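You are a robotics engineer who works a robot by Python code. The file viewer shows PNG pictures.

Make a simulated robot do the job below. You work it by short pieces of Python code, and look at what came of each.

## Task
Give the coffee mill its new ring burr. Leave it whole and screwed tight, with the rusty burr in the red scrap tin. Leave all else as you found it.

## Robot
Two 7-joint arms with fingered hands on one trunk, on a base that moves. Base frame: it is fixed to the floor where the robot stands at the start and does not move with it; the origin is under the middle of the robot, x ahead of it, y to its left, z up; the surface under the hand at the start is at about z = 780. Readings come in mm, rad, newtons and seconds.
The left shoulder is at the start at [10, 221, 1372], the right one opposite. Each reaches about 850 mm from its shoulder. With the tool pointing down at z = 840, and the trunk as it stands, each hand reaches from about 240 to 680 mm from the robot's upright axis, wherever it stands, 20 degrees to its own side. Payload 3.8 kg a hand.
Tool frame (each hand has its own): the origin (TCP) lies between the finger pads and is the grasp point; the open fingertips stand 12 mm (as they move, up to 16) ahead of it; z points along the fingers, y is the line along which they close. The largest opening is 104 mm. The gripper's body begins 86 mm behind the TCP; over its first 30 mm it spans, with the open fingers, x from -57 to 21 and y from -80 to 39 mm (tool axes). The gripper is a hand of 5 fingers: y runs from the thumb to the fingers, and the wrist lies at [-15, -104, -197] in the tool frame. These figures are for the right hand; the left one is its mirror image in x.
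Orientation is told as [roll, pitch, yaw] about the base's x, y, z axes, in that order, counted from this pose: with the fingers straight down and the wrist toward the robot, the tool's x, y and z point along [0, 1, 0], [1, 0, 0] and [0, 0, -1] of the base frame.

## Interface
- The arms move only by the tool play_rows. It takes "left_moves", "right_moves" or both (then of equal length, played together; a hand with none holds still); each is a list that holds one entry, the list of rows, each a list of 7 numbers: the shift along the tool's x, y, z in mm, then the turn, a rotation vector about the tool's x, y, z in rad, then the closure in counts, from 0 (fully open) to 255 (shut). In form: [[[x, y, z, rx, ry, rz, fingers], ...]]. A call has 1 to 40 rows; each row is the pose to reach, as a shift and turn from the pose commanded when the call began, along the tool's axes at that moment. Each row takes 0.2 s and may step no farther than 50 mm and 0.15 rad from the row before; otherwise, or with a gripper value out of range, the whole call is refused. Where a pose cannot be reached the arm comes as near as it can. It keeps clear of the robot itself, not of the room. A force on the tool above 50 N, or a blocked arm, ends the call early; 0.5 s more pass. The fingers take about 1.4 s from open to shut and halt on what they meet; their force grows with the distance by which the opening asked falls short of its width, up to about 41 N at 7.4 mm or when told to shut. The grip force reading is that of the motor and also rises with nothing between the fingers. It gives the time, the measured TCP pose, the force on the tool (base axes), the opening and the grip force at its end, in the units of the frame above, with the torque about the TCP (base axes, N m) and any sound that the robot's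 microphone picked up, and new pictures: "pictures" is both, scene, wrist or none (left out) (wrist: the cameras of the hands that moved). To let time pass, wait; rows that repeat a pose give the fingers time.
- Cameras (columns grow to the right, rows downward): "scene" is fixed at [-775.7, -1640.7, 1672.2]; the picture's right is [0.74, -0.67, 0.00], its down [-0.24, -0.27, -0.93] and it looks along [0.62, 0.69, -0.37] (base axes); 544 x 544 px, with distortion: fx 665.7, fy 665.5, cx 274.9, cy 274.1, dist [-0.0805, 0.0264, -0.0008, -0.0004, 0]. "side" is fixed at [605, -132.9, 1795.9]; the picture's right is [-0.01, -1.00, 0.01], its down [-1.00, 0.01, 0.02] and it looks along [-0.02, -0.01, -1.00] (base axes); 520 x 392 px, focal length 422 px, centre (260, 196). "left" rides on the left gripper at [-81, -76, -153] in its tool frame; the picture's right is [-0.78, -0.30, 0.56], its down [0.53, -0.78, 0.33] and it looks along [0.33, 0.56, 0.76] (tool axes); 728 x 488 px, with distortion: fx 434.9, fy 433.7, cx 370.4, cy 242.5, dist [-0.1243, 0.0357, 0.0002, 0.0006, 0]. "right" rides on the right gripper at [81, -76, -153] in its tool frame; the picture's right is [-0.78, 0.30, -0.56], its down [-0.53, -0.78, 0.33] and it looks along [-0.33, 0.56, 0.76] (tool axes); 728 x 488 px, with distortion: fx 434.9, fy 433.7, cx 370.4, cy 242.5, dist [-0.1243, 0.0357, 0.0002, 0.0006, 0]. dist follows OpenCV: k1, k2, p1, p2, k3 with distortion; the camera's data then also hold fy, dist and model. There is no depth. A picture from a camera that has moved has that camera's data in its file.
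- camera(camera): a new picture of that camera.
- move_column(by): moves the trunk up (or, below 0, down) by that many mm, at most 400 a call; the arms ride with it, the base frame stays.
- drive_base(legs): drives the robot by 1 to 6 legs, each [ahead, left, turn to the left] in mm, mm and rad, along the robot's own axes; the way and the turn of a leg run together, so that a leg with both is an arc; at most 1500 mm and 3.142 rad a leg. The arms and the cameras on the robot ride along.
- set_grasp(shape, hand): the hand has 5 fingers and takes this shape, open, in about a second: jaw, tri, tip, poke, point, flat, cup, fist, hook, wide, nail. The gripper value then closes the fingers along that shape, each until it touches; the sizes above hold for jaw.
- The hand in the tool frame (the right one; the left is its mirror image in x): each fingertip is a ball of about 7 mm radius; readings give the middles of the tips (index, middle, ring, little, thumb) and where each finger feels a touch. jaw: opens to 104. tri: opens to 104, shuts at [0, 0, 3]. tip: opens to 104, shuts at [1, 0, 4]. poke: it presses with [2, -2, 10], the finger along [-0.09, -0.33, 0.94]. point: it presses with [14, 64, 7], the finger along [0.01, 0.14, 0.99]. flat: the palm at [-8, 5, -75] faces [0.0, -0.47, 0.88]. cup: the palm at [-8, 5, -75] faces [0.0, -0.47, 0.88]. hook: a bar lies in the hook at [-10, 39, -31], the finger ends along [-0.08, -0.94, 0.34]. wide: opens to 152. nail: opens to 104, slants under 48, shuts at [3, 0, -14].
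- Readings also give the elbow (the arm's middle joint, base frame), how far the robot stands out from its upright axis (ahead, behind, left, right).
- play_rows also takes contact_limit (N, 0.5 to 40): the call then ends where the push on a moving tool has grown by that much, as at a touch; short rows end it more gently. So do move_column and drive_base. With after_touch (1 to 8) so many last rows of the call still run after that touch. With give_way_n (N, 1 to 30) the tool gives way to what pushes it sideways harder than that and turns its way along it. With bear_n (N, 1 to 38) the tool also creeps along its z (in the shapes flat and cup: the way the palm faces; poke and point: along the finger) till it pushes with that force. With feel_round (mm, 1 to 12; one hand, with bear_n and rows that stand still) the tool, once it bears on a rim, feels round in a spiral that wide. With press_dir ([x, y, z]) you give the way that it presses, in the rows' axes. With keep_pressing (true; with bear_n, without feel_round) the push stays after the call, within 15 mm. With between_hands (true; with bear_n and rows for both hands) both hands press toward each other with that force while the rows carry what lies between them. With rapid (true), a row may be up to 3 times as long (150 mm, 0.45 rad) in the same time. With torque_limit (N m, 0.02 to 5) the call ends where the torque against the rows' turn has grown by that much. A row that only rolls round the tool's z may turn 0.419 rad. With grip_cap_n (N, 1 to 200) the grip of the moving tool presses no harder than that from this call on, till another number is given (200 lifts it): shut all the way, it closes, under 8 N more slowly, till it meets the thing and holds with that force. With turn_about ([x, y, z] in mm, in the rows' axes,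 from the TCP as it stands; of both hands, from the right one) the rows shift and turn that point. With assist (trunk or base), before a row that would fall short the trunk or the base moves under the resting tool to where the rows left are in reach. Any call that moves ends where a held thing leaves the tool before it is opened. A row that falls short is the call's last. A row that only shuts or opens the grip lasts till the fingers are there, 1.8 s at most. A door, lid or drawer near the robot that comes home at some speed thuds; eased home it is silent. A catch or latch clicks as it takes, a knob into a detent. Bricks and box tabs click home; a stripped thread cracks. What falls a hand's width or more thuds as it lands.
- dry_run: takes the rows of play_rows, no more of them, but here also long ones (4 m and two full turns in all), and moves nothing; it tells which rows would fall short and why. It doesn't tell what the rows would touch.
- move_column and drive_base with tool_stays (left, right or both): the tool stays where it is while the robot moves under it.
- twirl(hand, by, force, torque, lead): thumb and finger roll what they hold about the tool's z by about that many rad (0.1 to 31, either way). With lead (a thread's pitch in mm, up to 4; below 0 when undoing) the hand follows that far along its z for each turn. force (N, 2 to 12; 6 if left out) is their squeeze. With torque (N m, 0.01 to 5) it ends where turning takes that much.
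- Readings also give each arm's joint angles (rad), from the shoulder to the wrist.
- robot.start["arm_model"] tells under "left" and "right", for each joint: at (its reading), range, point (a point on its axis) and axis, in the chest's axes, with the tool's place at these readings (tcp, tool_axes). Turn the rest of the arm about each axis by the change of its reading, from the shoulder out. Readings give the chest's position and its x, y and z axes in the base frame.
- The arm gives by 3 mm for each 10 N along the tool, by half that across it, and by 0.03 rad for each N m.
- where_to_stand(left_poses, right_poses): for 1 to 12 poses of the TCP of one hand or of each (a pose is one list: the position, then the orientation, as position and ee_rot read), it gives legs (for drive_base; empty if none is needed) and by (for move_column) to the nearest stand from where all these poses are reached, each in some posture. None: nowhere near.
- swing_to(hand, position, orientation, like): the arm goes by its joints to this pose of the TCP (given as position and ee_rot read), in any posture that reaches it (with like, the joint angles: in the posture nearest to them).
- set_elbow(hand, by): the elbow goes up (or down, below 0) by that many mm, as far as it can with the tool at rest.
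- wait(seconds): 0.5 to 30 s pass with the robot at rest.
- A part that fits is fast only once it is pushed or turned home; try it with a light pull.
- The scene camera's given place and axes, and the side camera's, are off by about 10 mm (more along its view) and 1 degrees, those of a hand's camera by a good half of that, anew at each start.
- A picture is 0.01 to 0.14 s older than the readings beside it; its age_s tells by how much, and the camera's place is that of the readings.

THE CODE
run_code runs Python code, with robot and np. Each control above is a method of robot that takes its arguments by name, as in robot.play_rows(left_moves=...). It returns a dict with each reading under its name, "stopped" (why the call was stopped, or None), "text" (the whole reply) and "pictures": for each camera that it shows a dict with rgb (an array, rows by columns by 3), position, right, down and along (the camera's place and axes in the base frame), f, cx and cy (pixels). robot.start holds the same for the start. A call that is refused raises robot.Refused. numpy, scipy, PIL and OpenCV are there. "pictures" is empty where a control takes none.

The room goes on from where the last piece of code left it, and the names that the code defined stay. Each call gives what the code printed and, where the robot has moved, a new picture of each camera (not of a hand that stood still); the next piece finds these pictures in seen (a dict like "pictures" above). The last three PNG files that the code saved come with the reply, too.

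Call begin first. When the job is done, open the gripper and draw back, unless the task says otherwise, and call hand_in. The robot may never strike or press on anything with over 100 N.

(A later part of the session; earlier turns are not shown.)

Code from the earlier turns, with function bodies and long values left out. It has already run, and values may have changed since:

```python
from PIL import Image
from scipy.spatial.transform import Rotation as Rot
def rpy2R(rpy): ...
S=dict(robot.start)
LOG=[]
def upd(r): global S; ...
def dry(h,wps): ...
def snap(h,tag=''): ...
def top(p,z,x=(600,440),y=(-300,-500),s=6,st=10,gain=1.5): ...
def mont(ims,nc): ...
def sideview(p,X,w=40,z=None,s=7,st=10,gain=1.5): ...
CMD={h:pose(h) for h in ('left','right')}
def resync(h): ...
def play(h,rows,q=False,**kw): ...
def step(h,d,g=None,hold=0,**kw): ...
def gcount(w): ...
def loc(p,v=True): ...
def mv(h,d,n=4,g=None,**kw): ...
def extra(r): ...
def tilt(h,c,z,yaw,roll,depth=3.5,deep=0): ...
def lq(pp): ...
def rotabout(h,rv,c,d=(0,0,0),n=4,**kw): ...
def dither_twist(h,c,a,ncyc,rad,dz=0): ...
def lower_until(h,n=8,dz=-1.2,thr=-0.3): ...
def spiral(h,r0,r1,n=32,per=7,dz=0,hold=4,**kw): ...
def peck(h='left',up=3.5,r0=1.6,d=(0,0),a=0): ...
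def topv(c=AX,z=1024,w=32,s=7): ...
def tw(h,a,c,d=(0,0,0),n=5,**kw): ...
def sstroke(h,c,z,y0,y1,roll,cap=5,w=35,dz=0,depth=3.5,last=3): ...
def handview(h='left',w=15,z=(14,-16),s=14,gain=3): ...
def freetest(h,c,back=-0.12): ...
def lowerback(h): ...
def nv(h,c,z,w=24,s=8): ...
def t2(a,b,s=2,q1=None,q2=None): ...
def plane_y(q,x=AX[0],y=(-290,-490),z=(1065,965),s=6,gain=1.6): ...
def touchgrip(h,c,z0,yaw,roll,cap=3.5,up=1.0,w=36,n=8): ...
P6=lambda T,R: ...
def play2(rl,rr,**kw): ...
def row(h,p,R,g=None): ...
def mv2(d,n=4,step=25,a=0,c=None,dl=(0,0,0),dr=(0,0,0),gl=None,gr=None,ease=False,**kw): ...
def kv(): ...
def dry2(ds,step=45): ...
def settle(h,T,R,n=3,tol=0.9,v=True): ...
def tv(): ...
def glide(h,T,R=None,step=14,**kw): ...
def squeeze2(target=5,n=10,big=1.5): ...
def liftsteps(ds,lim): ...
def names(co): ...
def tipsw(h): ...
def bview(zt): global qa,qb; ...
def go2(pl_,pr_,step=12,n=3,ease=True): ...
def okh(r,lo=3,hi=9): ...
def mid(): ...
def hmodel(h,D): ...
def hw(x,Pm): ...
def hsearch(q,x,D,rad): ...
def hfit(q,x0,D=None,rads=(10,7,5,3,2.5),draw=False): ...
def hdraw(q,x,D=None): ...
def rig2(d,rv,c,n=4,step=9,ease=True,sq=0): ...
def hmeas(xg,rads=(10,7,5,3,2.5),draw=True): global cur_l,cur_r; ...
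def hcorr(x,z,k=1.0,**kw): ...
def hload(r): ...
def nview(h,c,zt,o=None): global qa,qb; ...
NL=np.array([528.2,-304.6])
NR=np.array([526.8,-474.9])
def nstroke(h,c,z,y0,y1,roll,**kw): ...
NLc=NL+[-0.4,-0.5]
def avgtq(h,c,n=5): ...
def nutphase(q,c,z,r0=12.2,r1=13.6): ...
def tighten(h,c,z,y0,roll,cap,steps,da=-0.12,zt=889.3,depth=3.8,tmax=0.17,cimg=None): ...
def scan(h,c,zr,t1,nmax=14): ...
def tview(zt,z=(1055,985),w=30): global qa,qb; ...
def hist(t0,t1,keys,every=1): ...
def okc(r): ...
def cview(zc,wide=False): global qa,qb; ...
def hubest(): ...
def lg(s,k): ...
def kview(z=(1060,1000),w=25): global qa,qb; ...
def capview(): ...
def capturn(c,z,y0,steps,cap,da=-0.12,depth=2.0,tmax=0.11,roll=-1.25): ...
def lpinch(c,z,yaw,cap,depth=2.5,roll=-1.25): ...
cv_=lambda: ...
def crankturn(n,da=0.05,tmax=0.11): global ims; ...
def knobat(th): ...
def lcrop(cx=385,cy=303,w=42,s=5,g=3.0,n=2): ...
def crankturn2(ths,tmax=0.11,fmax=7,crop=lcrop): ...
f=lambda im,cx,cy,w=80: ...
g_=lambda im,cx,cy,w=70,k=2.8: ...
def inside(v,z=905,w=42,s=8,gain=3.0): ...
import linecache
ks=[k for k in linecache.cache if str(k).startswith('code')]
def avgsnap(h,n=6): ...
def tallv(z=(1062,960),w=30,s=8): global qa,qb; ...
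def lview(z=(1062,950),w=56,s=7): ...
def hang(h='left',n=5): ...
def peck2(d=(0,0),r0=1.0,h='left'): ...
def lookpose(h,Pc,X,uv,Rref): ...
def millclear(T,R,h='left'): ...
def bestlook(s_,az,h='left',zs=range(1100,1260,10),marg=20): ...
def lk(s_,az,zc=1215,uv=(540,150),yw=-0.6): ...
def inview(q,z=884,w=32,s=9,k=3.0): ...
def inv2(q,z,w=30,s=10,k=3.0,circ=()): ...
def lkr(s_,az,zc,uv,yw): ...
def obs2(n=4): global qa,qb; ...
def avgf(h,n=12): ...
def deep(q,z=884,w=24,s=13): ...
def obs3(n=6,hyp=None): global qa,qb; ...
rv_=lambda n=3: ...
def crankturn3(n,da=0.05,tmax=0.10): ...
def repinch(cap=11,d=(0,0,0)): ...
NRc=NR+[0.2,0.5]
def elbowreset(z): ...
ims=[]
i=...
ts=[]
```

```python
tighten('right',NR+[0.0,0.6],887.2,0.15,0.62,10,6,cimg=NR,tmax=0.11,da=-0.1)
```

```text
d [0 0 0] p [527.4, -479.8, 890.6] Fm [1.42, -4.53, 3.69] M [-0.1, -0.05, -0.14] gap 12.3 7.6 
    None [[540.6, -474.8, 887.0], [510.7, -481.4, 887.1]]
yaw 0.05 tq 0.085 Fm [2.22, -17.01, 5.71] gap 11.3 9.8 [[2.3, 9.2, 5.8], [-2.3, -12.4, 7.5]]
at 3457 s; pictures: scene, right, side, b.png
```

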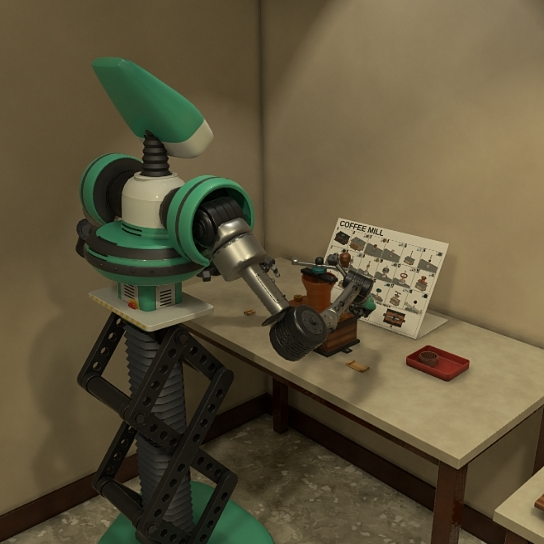

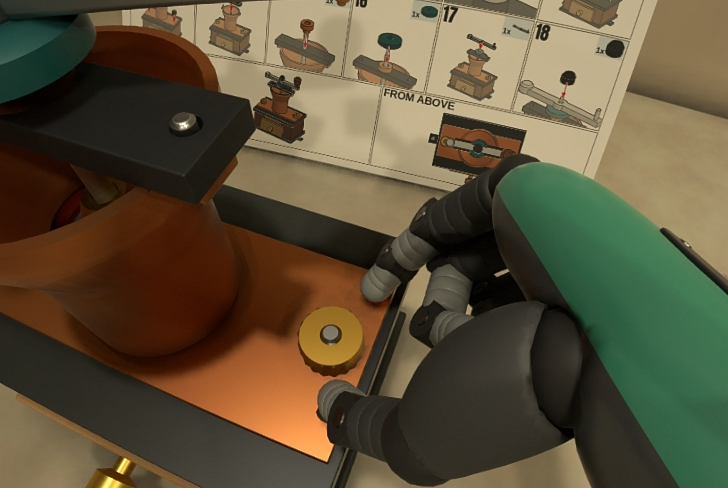

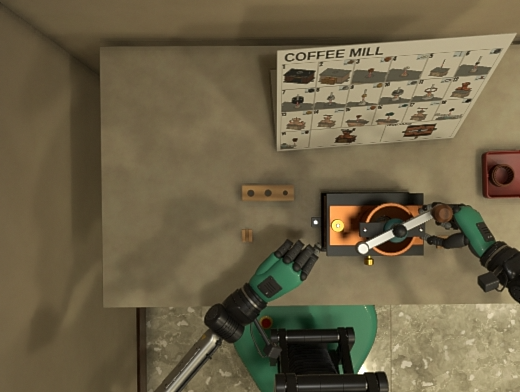

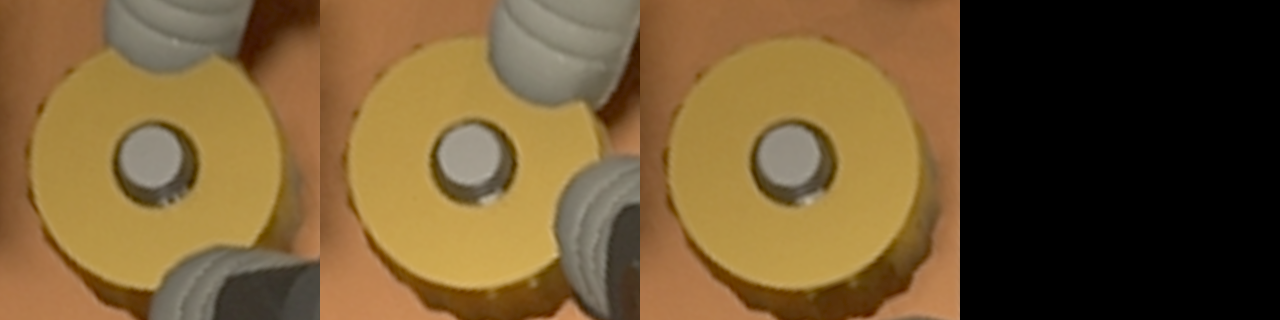

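```python
resync('right')
glide('right',*tilt('right',NR,897,0.1,0.95,3.5),step=4)
settle('right',*tilt('right',NR+[0,1.0],889.5,0.1,0.95,3.5),tol=0.8)
play('right',[[0,0,0,0,0,0,gcount(31)]]*3,q=True)
for i in range(8):
    r=mv('right',[0,0,-0.7],n=5)
    if r['right_mean force'][2]>0.8: break
r=mv('right',[0,0,0.7],n=5)
print(tipsw('right')[[0,4]].round(1),S['right_joint angles'])
def nv2(z=886):
    q=loc(avgsnap('right',2),v=True); q2=loc(avgsnap('left',2),v=False)
    Image.fromarray(np.hstack([top(q,z,(NR[0]+33,NR[0]-33),(NR[1]+25,NR[1]-25),11,st=5),sideview(q2,[NR[0],NR[1],895],30,z=(926,860),s=11,st=5,gain=2)])).save('/tmp/a.png'); print(np.round(q['position']))
nv2()
```

```text
p [524.5, -467.0, 896.7] Fm [-0.12, -0.16, 0.24] gap 34.7 
t=3460.8 right p=[528.3, -476.4, 892.6] rot=[0.954, -0.005, 0.1] F=[0.4, 0.7, -0.3] M=[0.0, -0.01, -0.02] gap=34.7 gf=0.0 stop=None
  d [ 0.   0.  -0.7] p [526.7, -476.7, 889.8] Fm [0.1, -0.26, -0.36] M [-0.01, 0.0, -0.01] gap 29.6 0.1 
  d [ 0.   0.  -0.7] p [526.0, -477.4, 889.9] Fm [-0.14, 0.05, -0.05] M [-0.03, 0.01, -0.02] gap 29.6 0.1 
  d [ 0.   0.  -0.7] p [526.7, -477.2, 889.0] Fm [0.4, -0.31, 0.5] M [0.02, 0.03, -0.04] gap 30.4 0.0 
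  d [ 0.   0.  -0.7] p [526.7, -477.1, 889.0] Fm [0.06, 0.3, 0.89] M [0.0, 0.03, 0.03] gap 33.2 0.1 
  d [0.  0.  0.7] p [526.7, -477.5, 889.4] Fm [-0.14, -0.58, 1.89] M [-0.01, 0.04, 0.0] gap 31.0 0.1 
[[ 548.4 -472.   886.7]
 [ 502.6 -478.   887.1]] [0.105, 0.674, -0.202, 1.602, 1.621, -0.834, 0.014]
right n 1300 E [-0.01  0.75  0.8 ] rot [ 0.39  2.56 -1.13] tcp [ 526.71 -478.25  888.6 ]
[ 470. -554. 1033.]
at 3467 s; pictures: scene, right, side, a.png
```

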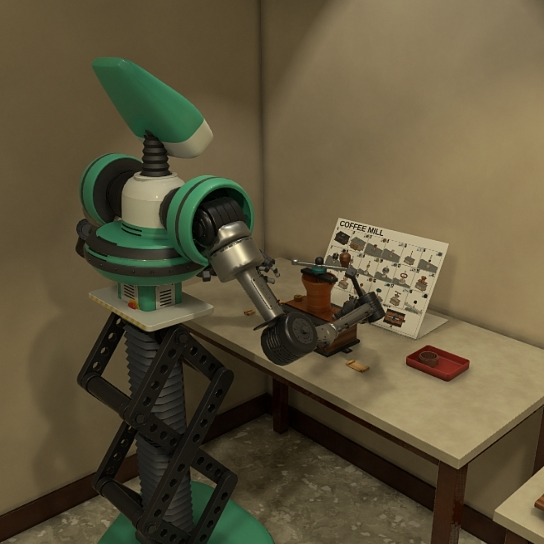

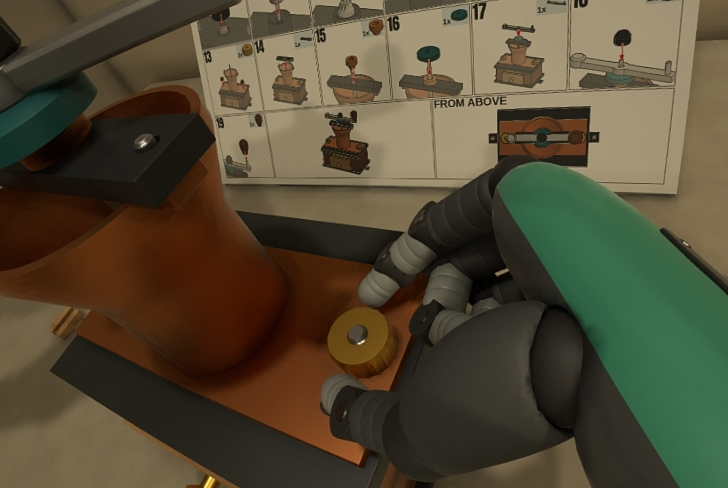

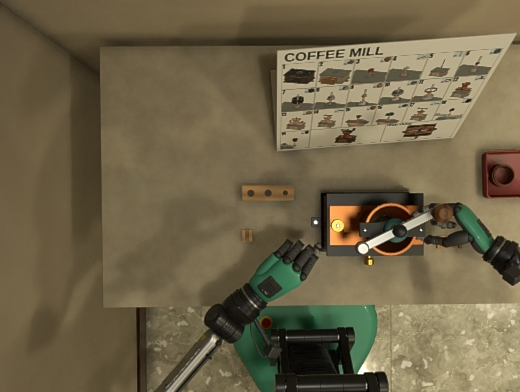

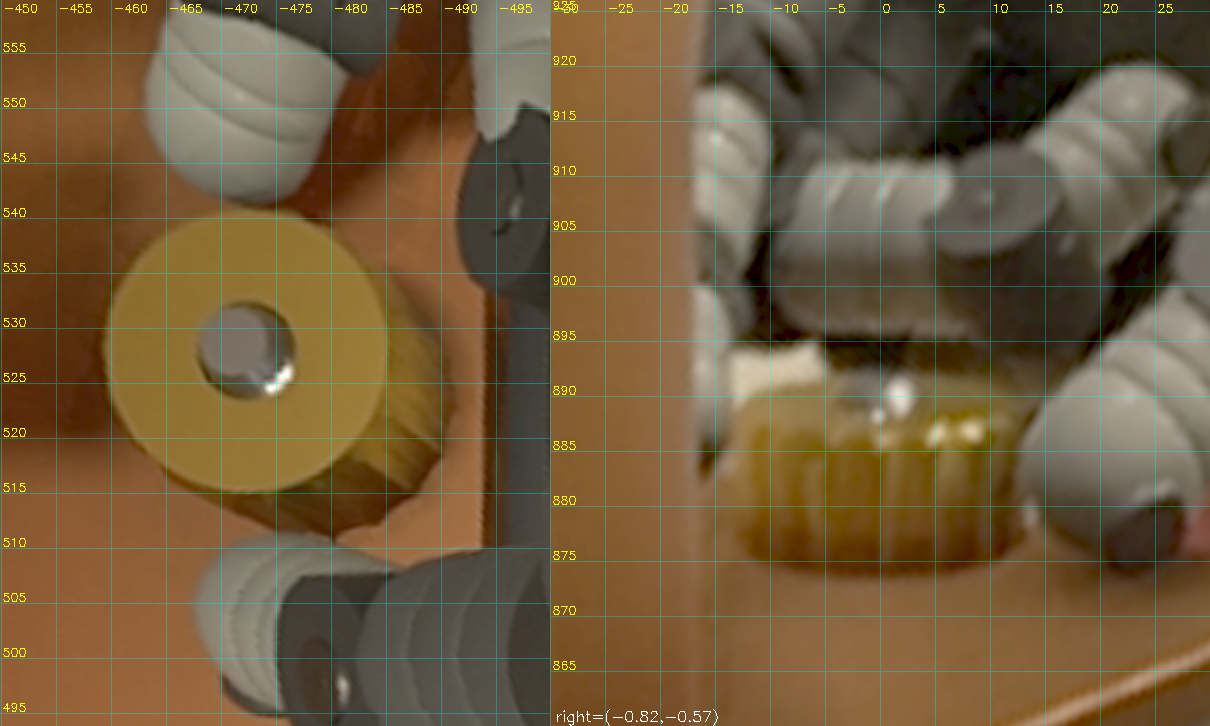

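```python
r=mv('right',[0,-0.3,0.2],g=gcount(15),grip_cap_n=6,n=6); print(r.get('right_touch'))
for cp in (11,16):
    if np.linalg.norm(r['right_mean force'][:2])>3: break
    r=mv('right',[0,0,0],grip_cap_n=cp,n=6); print(r.get('right_touch'))
nv2()
```

```text
d [ 0.  -0.3  0.2] p [526.8, -477.6, 889.1] Fm [0.15, -0.03, 0.17] M [0.0, -0.02, -0.03] gap 19.8 2.3 
[[1.2, 13.4, 5.5], None, None, None, [0.0, -13.8, 4.1]]
  d [0 0 0] p [526.7, -477.5, 889.0] Fm [0.24, -0.01, -0.08] M [-0.02, 0.05, 0.0] gap 20.2 4.8 
[[1.1, 13.3, 4.8], None, None, None, [0.8, -13.6, 2.7]]
  d [0 0 0] p [526.8, -477.3, 889.0] Fm [0.43, 0.33, 0.03] M [0.03, 0.0, -0.05] gap 20.6 7.1 
[[-0.3, 12.9, 4.1], None, None, None, [0.7, -14.5, 2.9]]
right n 1382 E [0.12 0.71 0.81] rot [ 0.27  2.46 -1.46] tcp [ 526.68 -478.01  888.19]
[ 470. -554. 1032.]
at 3472 s; pictures: scene, right, side, a.png
```

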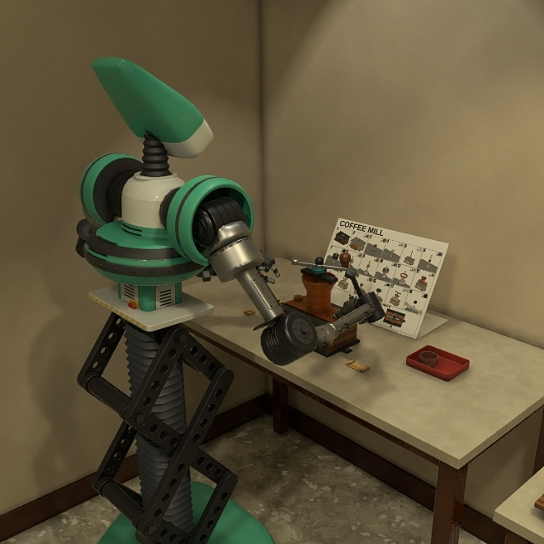

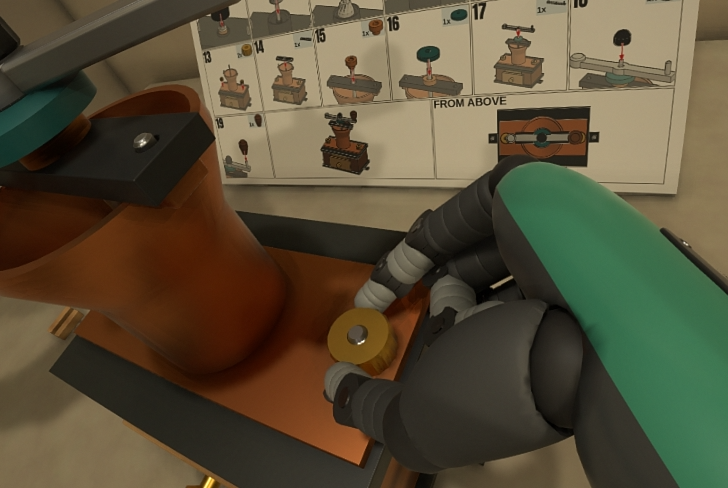

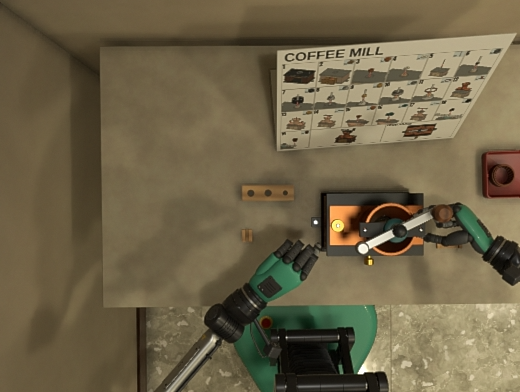

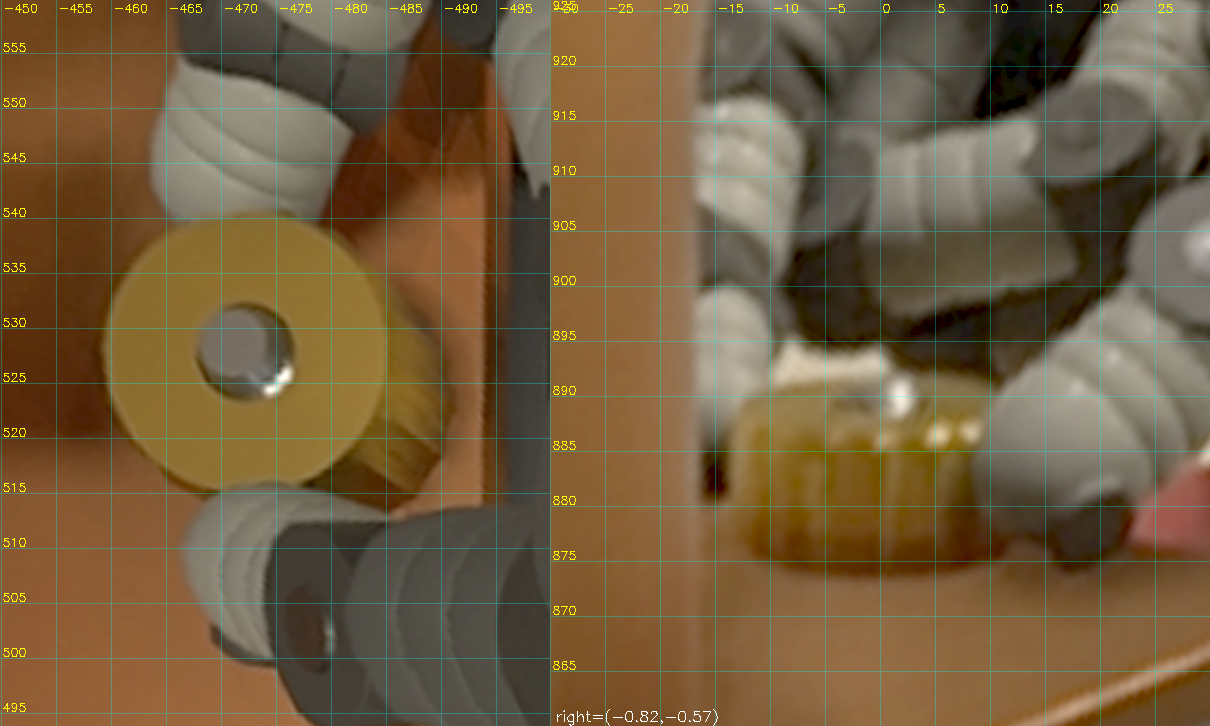

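```python
import inspect
r=robot.wait(seconds=0.5)
print(r['text'])
```

```text
time_s: 3472.0
left_position: [487.8, -243.6, 946.5]
left_ee_rot: [-0.003, -0.949, -0.845]
left_ft_force: [-0.2, -0.4, -0.8]
left_mean force: [0.01, 0.02, -0.03]
left_moment: [0.01, 0.0, -0.01]
left_finger_gap: 10.1
left_grip_force: 0.1
left_shape: tip
left_fingertips: [[-1.1, 11.8, 3.9], [9.3, -4.3, -46.6], [24.2, -7.8, -54.6], [36.2, -8.3, -61.5], [-0.3, -12.8, 2.8]]
left_joint angles: [0.113, 0.883, -0.714, 1.951, 0.271, 0.229, 0.415]
left_elbow: [108.7, 135.3, 1060.0]
right_position: [526.8, -477.3, 889.0]
right_ee_rot: [0.954, -0.003, 0.099]
right_ft_force: [-0.2, 0.4, 0.2]
right_mean force: [0.42, 0.37, 0.52]
right_moment: [0.01, -0.01, -0.04]
right_finger_gap: 20.6
right_grip_force: 7.3
right_shape: tip
right_fingertips: [[0.9, 16.9, 4.4], [-8.9, -1.9, -59.5], [-25.9, -4.1, -64.9], [-37.7, -5.6, -70.5], [0.0, -17.9, 3.1]]
right_touch: [[0.0, 12.9, 4.0], -, -, -, [-0.1, -13.7, 3.5]]
right_joint angles: [0.103, 0.674, -0.202, 1.604, 1.62, -0.833, 0.012]
right_elbow: [114.2, -696.7, 1025.8]
trunk travel left (down, up): [-330.0, 127.0]
robot x, y, heading: [48.8, -297.9, 0.005]
stands out: [528.0, 335.0, 514.0, 470.0]
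chest position: [33.3, -297.1, 1258.2]
chest axes: [[0.999, 0.0017, -0.044], [-0.0017, 1.0, -0.0001], [0.044, 0.0001, 0.999]]
at 3472 s; pictures: scene, side
```

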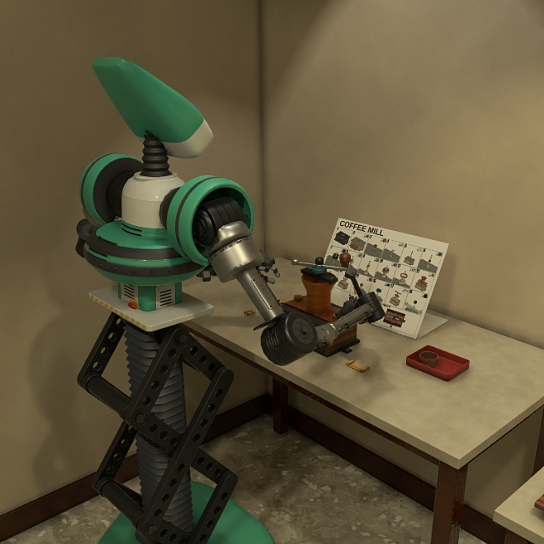

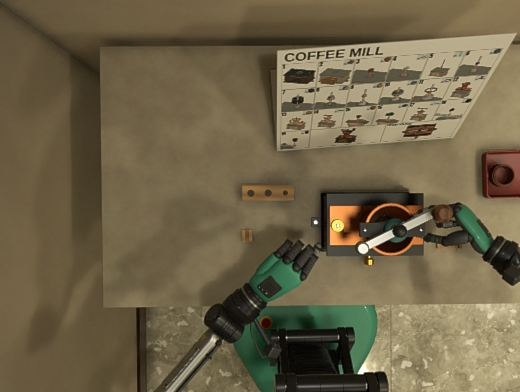

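```python
r=mv('right',[0,0,0],g=gcount(11),grip_cap_n=16,n=5); print(r.get('right_touch'))
print('tq0 %.3f'%avgtq('right',NR))
nv2()
```

```text
  d [0 0 0] p [526.8, -477.3, 889.0] Fm [0.06, 0.68, 0.06] M [-0.01, 0.01, -0.02] gap 20.6 7.5 
[[0.1, 13.0, 3.6], None, None, None, [-0.2, -14.6, 3.1]]
tq0 -0.022
right n 1355 E [0.12 0.68 0.78] rot [ 0.22  2.56 -1.54] tcp [ 526.68 -477.98  888.22]
[ 470. -554. 1032.]
at 3475 s; pictures: scene, side, a.png
```

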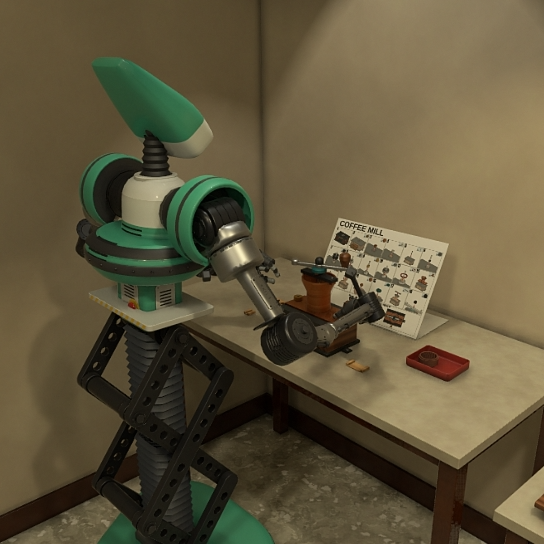

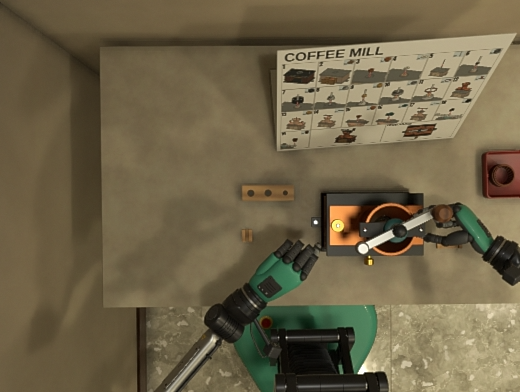

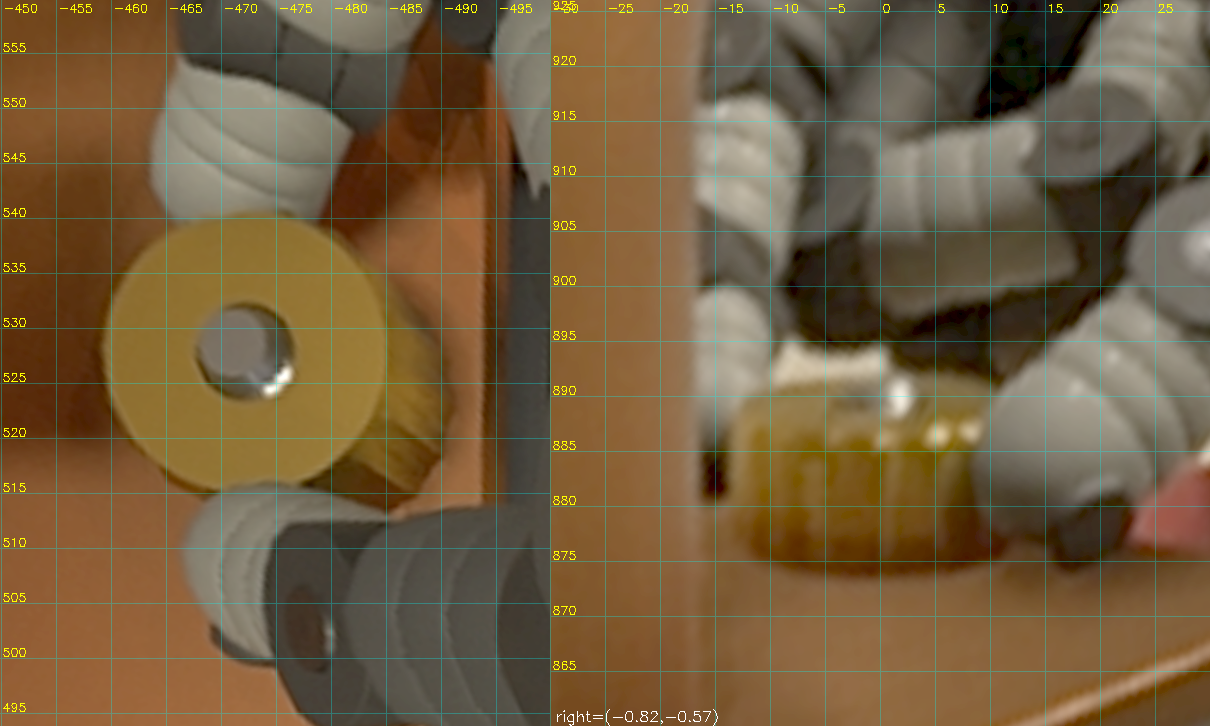

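```python
r=mv('right',[0,0,0],g=255,grip_cap_n=16,n=5); print(r.get('right_touch')); print(r['text'][-600:])
print('tq0 %.3f'%avgtq('right',NR))
```

```text
d [0 0 0] p [526.8, -477.3, 889.0] Fm [0.05, 0.28, 0.19] M [0.04, -0.01, -0.03] gap 20.6 6.9 
[[-0.5, 12.8, 3.9], None, None, None, [-0.2, -13.9, 2.7]]
rtips: [[0.9, 16.9, 4.4], [-8.9, -1.9, -59.5], [-25.9, -4.1, -64.9], [-37.7, -5.6, -70.5], [0.0, -17.9, 3.1]]
right_touch: [[-0.5, 12.8, 3.9], -, -, -, [-0.2, -13.9, 2.7]]
right_joint angles: [0.103, 0.674, -0.202, 1.604, 1.62, -0.833, 0.012]
right_elbow: [114.2, -696.7, 1025.8]
right joints allow a turn about the tool's z of: [2.967, -1.571]
trunk travel left (down, up): [-330.0, 127.0]
robot x, y, heading: [48.8, -297.9, 0.005]
stands out: [528.0, 335.0, 514.0, 470.0]
chest position: [33.3, -297.1, 1258.2]
chest axes: [[0.999, 0.0017, -0.044], [-0.0017, 1.0, -0.0001], [0.044, 0.0001, 0.999]]
tq0 -0.032
at 3478 s; pictures: scene, side
```

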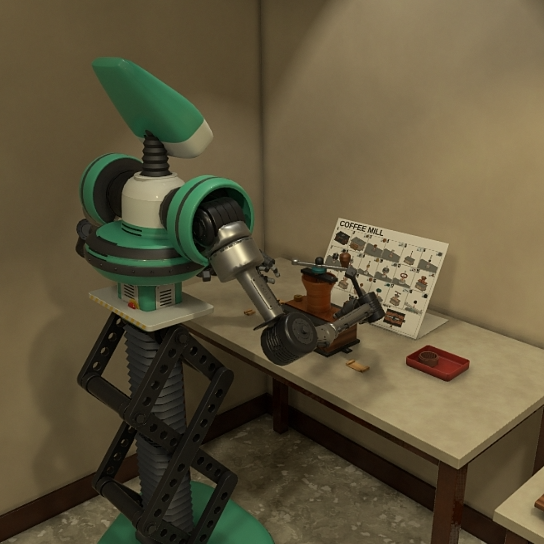

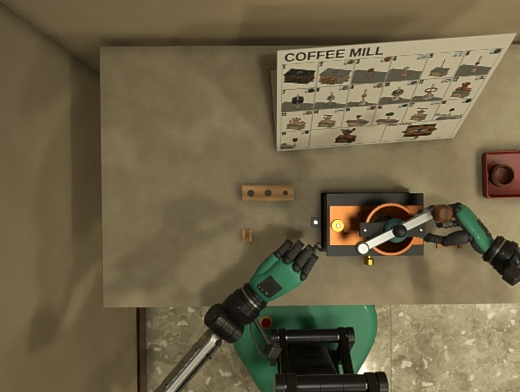

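```python
r=mv('right',[0,0,0],g=gcount(14),n=3)
ims=[]
view=lambda: top(loc(snap('right'),v=False),889.3,(NR[0]+18,NR[0]-18),(NR[1]+18,NR[1]-18),10,st=500)
ims.append(view())
for i in range(3):
    r=tw('right',-0.1,NR); tq=avgtq('right',NR); print('  tq %.3f'%tq); ims.append(view())
    t=r.get('right_touch'); Fm=r.get('right_mean force')
    if r['stopped'] or tq>0.13 or np.linalg.norm(Fm)>4.5 or S['right_finger_gap']<17: break
Image.fromarray(mont(ims,4)).save('/tmp/b.png')
```

```text
d [0 0 0] p [526.8, -477.3, 889.0] Fm [0.06, 0.65, 0.22] M [-0.02, 0.0, 0.0] gap 20.6 7.8 
yaw 0.00 z 889.3 tz 0.100 Fm [-0.07, 0.35, 0.08] oth [-0.11, -0.06, -0.07] gap 21.2 7.3 [[0.4, 12.9, 4.3], [-0.7, -13.3, 4.5]] 
  tq 0.105
yaw -0.10 z 889.7 tz 0.068 Fm [0.11, -0.3, 1.23] oth [-0.05, 0.17, 0.09] gap 19.7 7.0 [[-0.2, 12.4, 3.8], [-1.1, -14.0, 4.8]] 
  tq 0.112
yaw -0.19 z 889.9 tz 0.170 Fm [0.45, 0.04, 0.71] oth [-0.1, 0.51, -0.27] gap 20.1 15.5 [[0.3, 12.6, 3.8], [-0.9, -13.9, 4.4]] 
  tq 0.198
at 3489 s; pictures: scene, right, side, b.png
```

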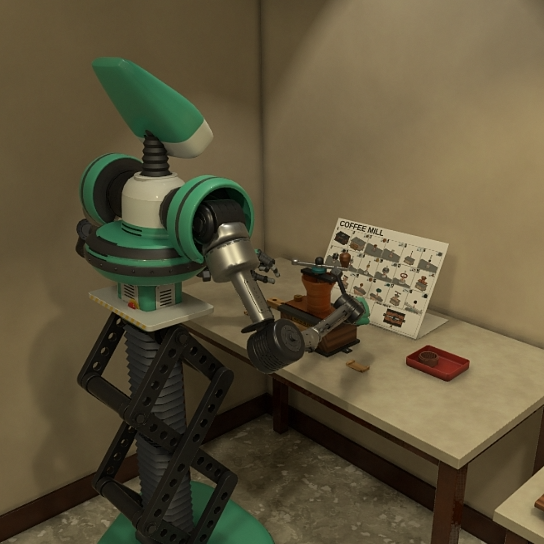

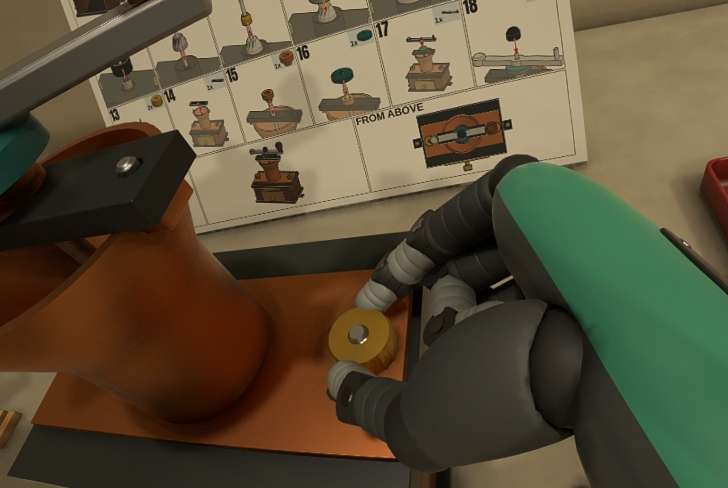

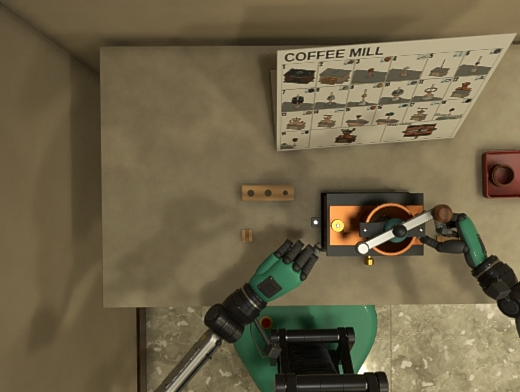

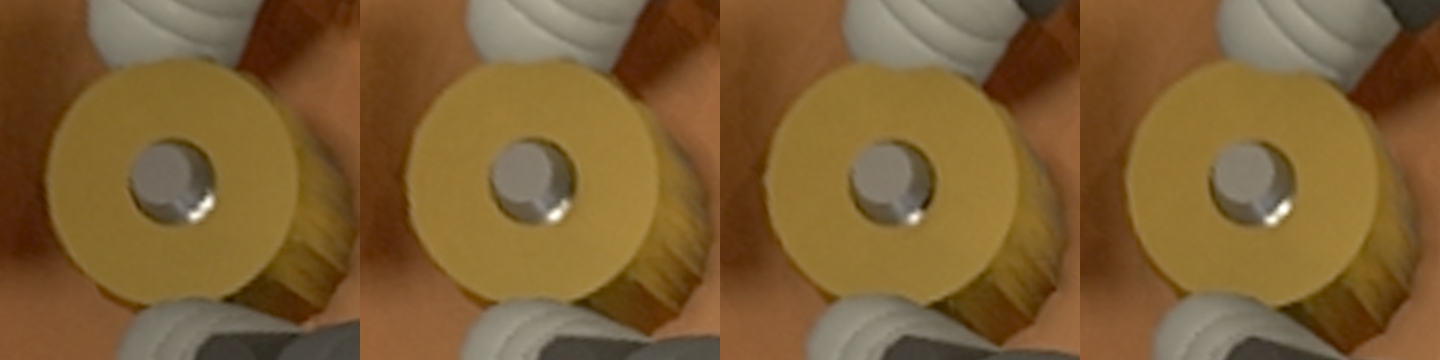

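```python
print('tq %.3f'%avgtq('right',NR))
r=mv('right',[0,0,0],g=gcount(35),n=4); print(r.get('right_touch'))
nv2(889.3)
```

```text
tq 0.208
  d [0 0 0] p [526.3, -476.9, 889.6] Fm [-0.13, -0.18, 0.03] M [0.0, 0.02, 0.01] gap 36.5 0.1 
None
right n 1481 E [-0.16  0.2  -0.92] rot [ 1.34  0.08 -0.94] tcp [ 526.46 -477.1   890.52]
[ 450. -534. 1033.]
at 3493 s; pictures: scene, right, side, a.png
```

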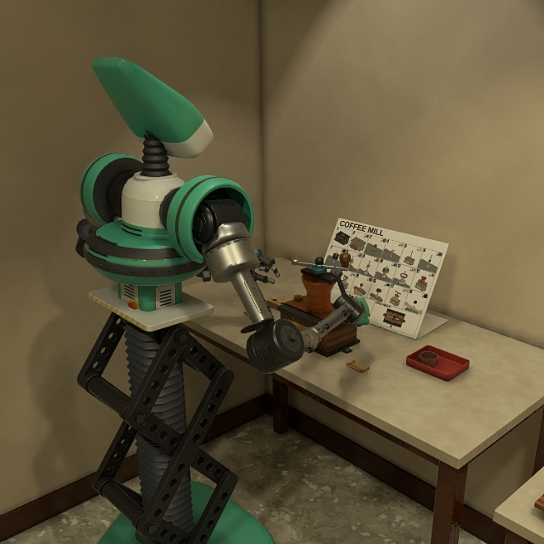

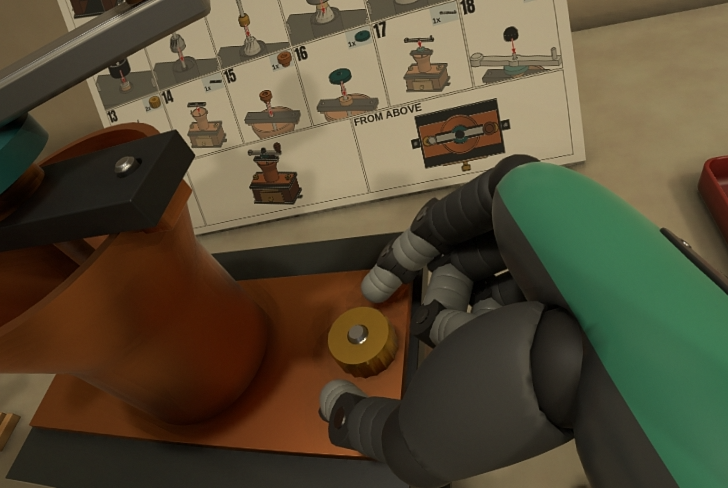

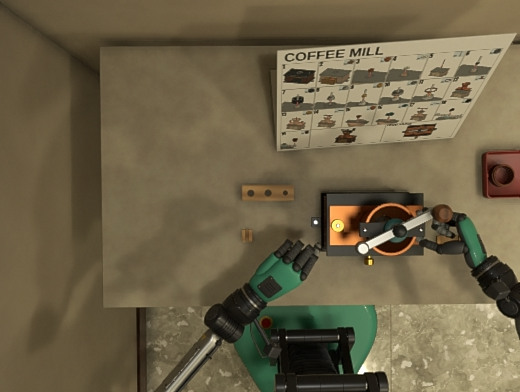

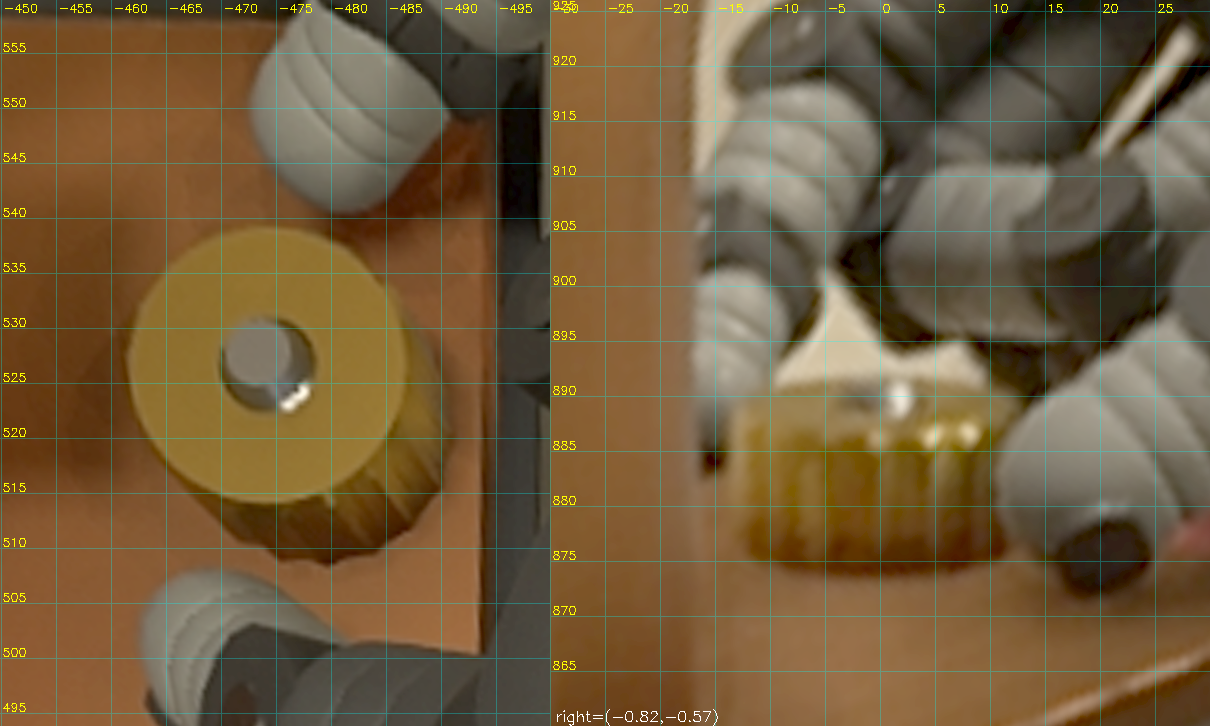

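```python
p,R=CMD['right']; print(R[:,2])
glide('right',p+[0,-4,16],R,step=6,contact_limit=5)
glide('right',p+[-8,-45,45],R,step=10,contact_limit=6)
glide('right',p+[-15,-85,70],R,step=14)
print(S['right_elbow'],S['right_joint angles'])
```

```text
[ 0.16  0.8  -0.58]
  p [525.4, -480.7, 905.8] Fm [0.37, 0.3, -0.03] gap 36.5 
  p [518.1, -522.1, 933.5] Fm [-0.47, -0.34, 0.08] gap 36.5 
  p [511.2, -561.3, 958.3] Fm [-0.29, -0.09, 0.49] gap 36.5 
[47.2, -745.1, 1074.9] [-0.239, 0.871, 0.122, 1.908, 1.538, -0.667, 0.393]
at 3498 s; pictures: scene, right, side
```

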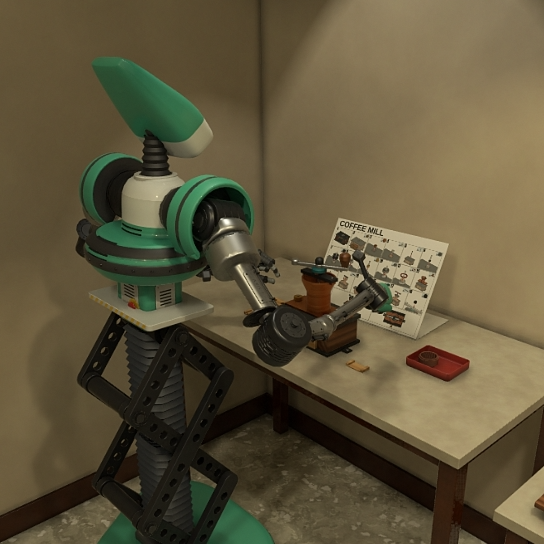

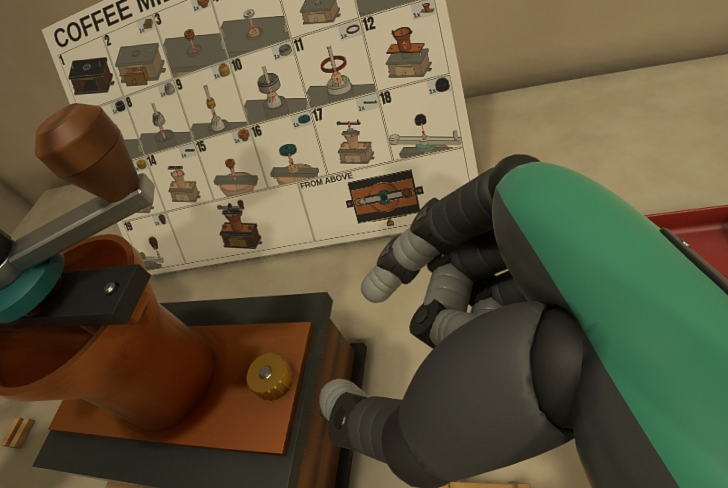

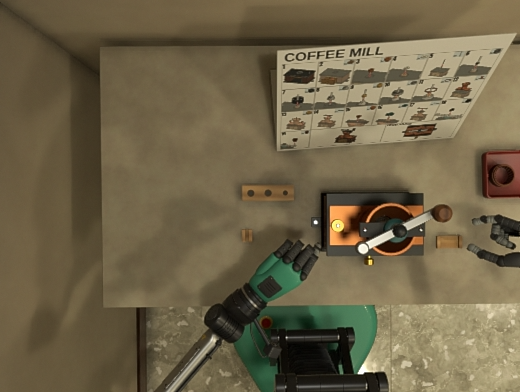

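```python
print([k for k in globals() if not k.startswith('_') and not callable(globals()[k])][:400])
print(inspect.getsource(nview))
q=loc(avgsnap('left',2),v=True)
Image.fromarray(q['rgb'].astype(np.uint8)).save('/tmp/a.png')
```

```text
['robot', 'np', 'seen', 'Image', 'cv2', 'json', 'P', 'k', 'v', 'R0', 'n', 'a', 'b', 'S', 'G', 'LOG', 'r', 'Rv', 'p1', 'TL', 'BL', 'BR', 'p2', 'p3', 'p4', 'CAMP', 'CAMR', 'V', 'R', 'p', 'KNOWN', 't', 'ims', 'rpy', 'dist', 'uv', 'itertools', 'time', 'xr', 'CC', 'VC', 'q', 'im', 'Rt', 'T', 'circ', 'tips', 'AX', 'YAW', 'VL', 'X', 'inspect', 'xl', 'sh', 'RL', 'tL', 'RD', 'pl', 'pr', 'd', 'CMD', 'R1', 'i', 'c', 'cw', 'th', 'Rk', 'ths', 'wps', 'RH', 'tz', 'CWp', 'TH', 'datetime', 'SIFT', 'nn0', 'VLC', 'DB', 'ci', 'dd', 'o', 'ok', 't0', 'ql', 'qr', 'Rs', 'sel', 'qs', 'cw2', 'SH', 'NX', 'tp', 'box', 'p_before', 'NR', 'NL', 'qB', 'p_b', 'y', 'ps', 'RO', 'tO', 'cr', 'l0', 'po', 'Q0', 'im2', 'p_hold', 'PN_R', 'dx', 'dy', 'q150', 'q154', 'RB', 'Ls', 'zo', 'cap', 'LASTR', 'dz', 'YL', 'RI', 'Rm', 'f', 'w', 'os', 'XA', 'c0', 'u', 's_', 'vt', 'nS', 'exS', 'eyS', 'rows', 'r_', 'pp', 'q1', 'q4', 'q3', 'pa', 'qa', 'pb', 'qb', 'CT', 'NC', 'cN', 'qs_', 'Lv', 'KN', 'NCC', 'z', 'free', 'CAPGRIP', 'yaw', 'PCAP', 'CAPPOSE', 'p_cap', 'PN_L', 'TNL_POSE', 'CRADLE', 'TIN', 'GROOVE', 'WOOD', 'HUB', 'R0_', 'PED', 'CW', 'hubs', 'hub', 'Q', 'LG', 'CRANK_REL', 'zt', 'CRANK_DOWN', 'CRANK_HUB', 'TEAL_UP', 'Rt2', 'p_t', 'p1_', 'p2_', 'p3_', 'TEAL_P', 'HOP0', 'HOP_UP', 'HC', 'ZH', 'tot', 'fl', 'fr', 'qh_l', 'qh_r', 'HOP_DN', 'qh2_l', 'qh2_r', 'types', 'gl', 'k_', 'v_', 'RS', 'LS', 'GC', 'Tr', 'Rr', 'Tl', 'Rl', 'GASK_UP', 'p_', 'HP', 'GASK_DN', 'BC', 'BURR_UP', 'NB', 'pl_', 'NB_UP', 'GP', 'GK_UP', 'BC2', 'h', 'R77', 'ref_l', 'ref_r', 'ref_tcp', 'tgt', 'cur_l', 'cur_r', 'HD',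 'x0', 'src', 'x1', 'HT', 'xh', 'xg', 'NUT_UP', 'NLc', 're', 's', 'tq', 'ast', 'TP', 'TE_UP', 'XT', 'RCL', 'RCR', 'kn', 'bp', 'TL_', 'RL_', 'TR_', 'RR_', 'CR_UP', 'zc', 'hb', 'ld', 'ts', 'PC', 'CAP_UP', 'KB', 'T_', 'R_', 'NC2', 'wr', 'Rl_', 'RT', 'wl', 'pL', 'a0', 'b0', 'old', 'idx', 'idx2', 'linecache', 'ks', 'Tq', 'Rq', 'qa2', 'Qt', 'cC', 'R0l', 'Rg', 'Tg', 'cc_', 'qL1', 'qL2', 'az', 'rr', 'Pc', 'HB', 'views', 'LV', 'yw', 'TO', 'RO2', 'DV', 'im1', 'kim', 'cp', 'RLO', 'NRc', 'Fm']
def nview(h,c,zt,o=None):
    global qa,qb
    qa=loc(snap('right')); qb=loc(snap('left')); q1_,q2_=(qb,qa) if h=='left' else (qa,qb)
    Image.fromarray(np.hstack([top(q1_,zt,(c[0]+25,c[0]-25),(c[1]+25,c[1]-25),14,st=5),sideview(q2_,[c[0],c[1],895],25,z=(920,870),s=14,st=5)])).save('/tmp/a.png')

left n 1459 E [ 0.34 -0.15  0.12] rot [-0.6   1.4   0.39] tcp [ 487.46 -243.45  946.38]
at 3498 s; pictures: a.png
```

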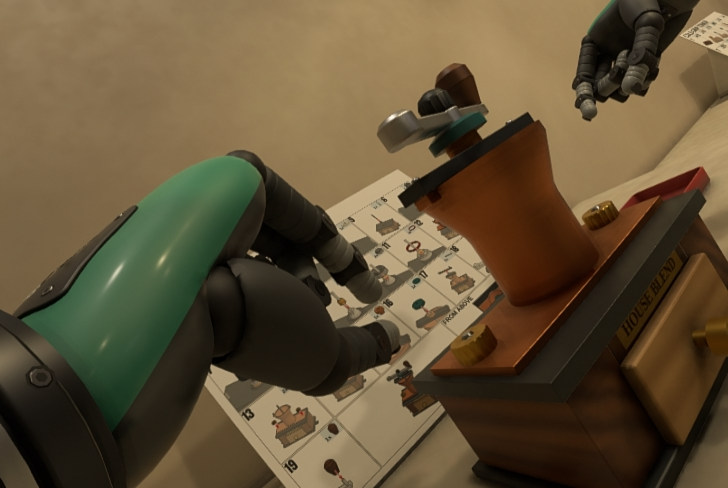

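```python
print(NL,NLc,NRc,NR)
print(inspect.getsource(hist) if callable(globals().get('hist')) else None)
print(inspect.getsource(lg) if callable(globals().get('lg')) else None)
Image.fromarray(np.hstack([sideview(q,[NLc[0],NLc[1],885],25,z=(905,865),s=14,st=5,gain=2),sideview(q,[NR[0],NR[1],885],25,z=(905,865),s=14,st=5,gain=2)])).save('/tmp/a.png')
```

```text
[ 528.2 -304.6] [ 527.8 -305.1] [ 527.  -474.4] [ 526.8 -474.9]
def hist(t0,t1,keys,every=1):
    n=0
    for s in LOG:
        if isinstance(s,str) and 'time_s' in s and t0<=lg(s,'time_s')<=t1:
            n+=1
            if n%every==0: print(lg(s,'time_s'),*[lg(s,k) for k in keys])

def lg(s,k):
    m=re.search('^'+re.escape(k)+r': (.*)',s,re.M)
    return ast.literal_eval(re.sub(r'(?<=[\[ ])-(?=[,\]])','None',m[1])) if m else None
at 3498 s; pictures: a.png
```

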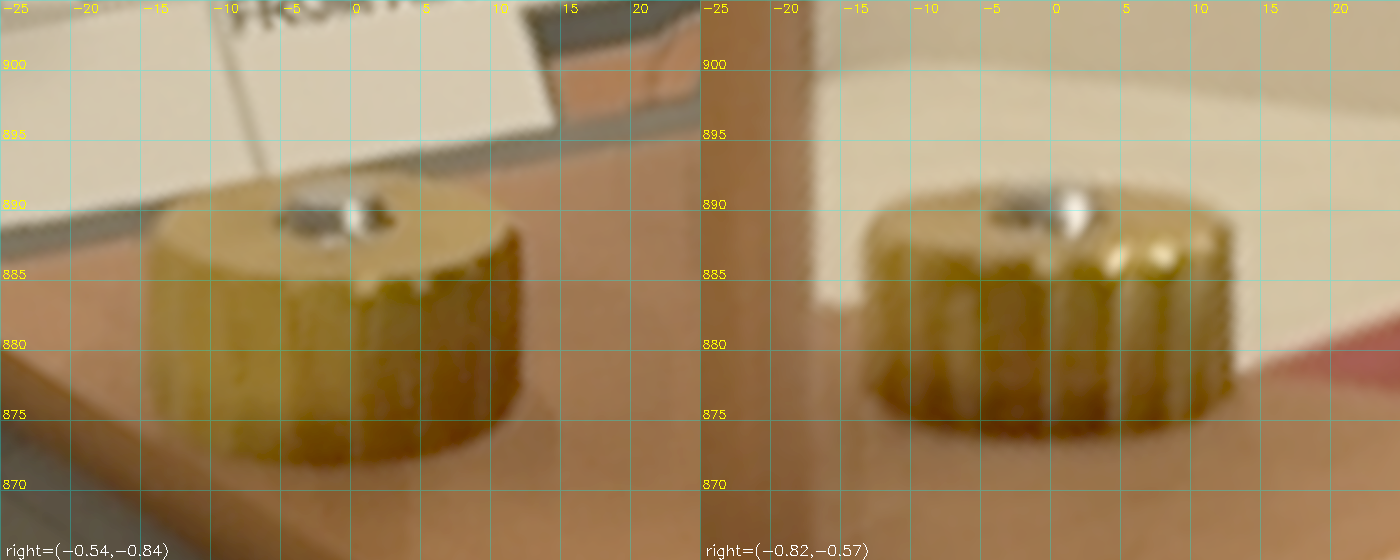

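```python
Ts,Rs_=np.array([511,-218,958.]),rpy2R([-0.95,0,0.2])
p0_,R0l_=CMD['left']
rv=Rot.from_matrix(Rs_@R0l_.T).as_rotvec(); print(rv,np.linalg.norm(rv))
for s_ in np.linspace(0,1,6): print(round(millclear(p0_+(Ts-p0_)*s_,Rot.from_rotvec(rv*s_).as_matrix()@R0l_,'left'),1),end=' ')
Tn,Rn=tilt('left',NLc,887,0.15,0.95,3.5); print(Tn)
dry('left',[(Ts,Rs_),(Tn+[0,4,16],Rn),(Tn,Rn),tilt('left',NLc,887,-0.15,0.95,3.5)])
```

```text
[-0.55  1.11  0.46] 1.3209429663639962
51.4 52.6 56.6 62.6 68.7 71.2 [ 527.37 -302.29  889.04]
every row is in reach
left fingertips at the last pose, as now bent (base frame): [[540.0, -307.0, 887.0], [531.0, -258.0, 908.0], [530.0, -242.0, 900.0], [531.0, -230.0, 895.0], [515.0, -302.0, 886.0]]
at 3498 s; pictures: scene, side
```

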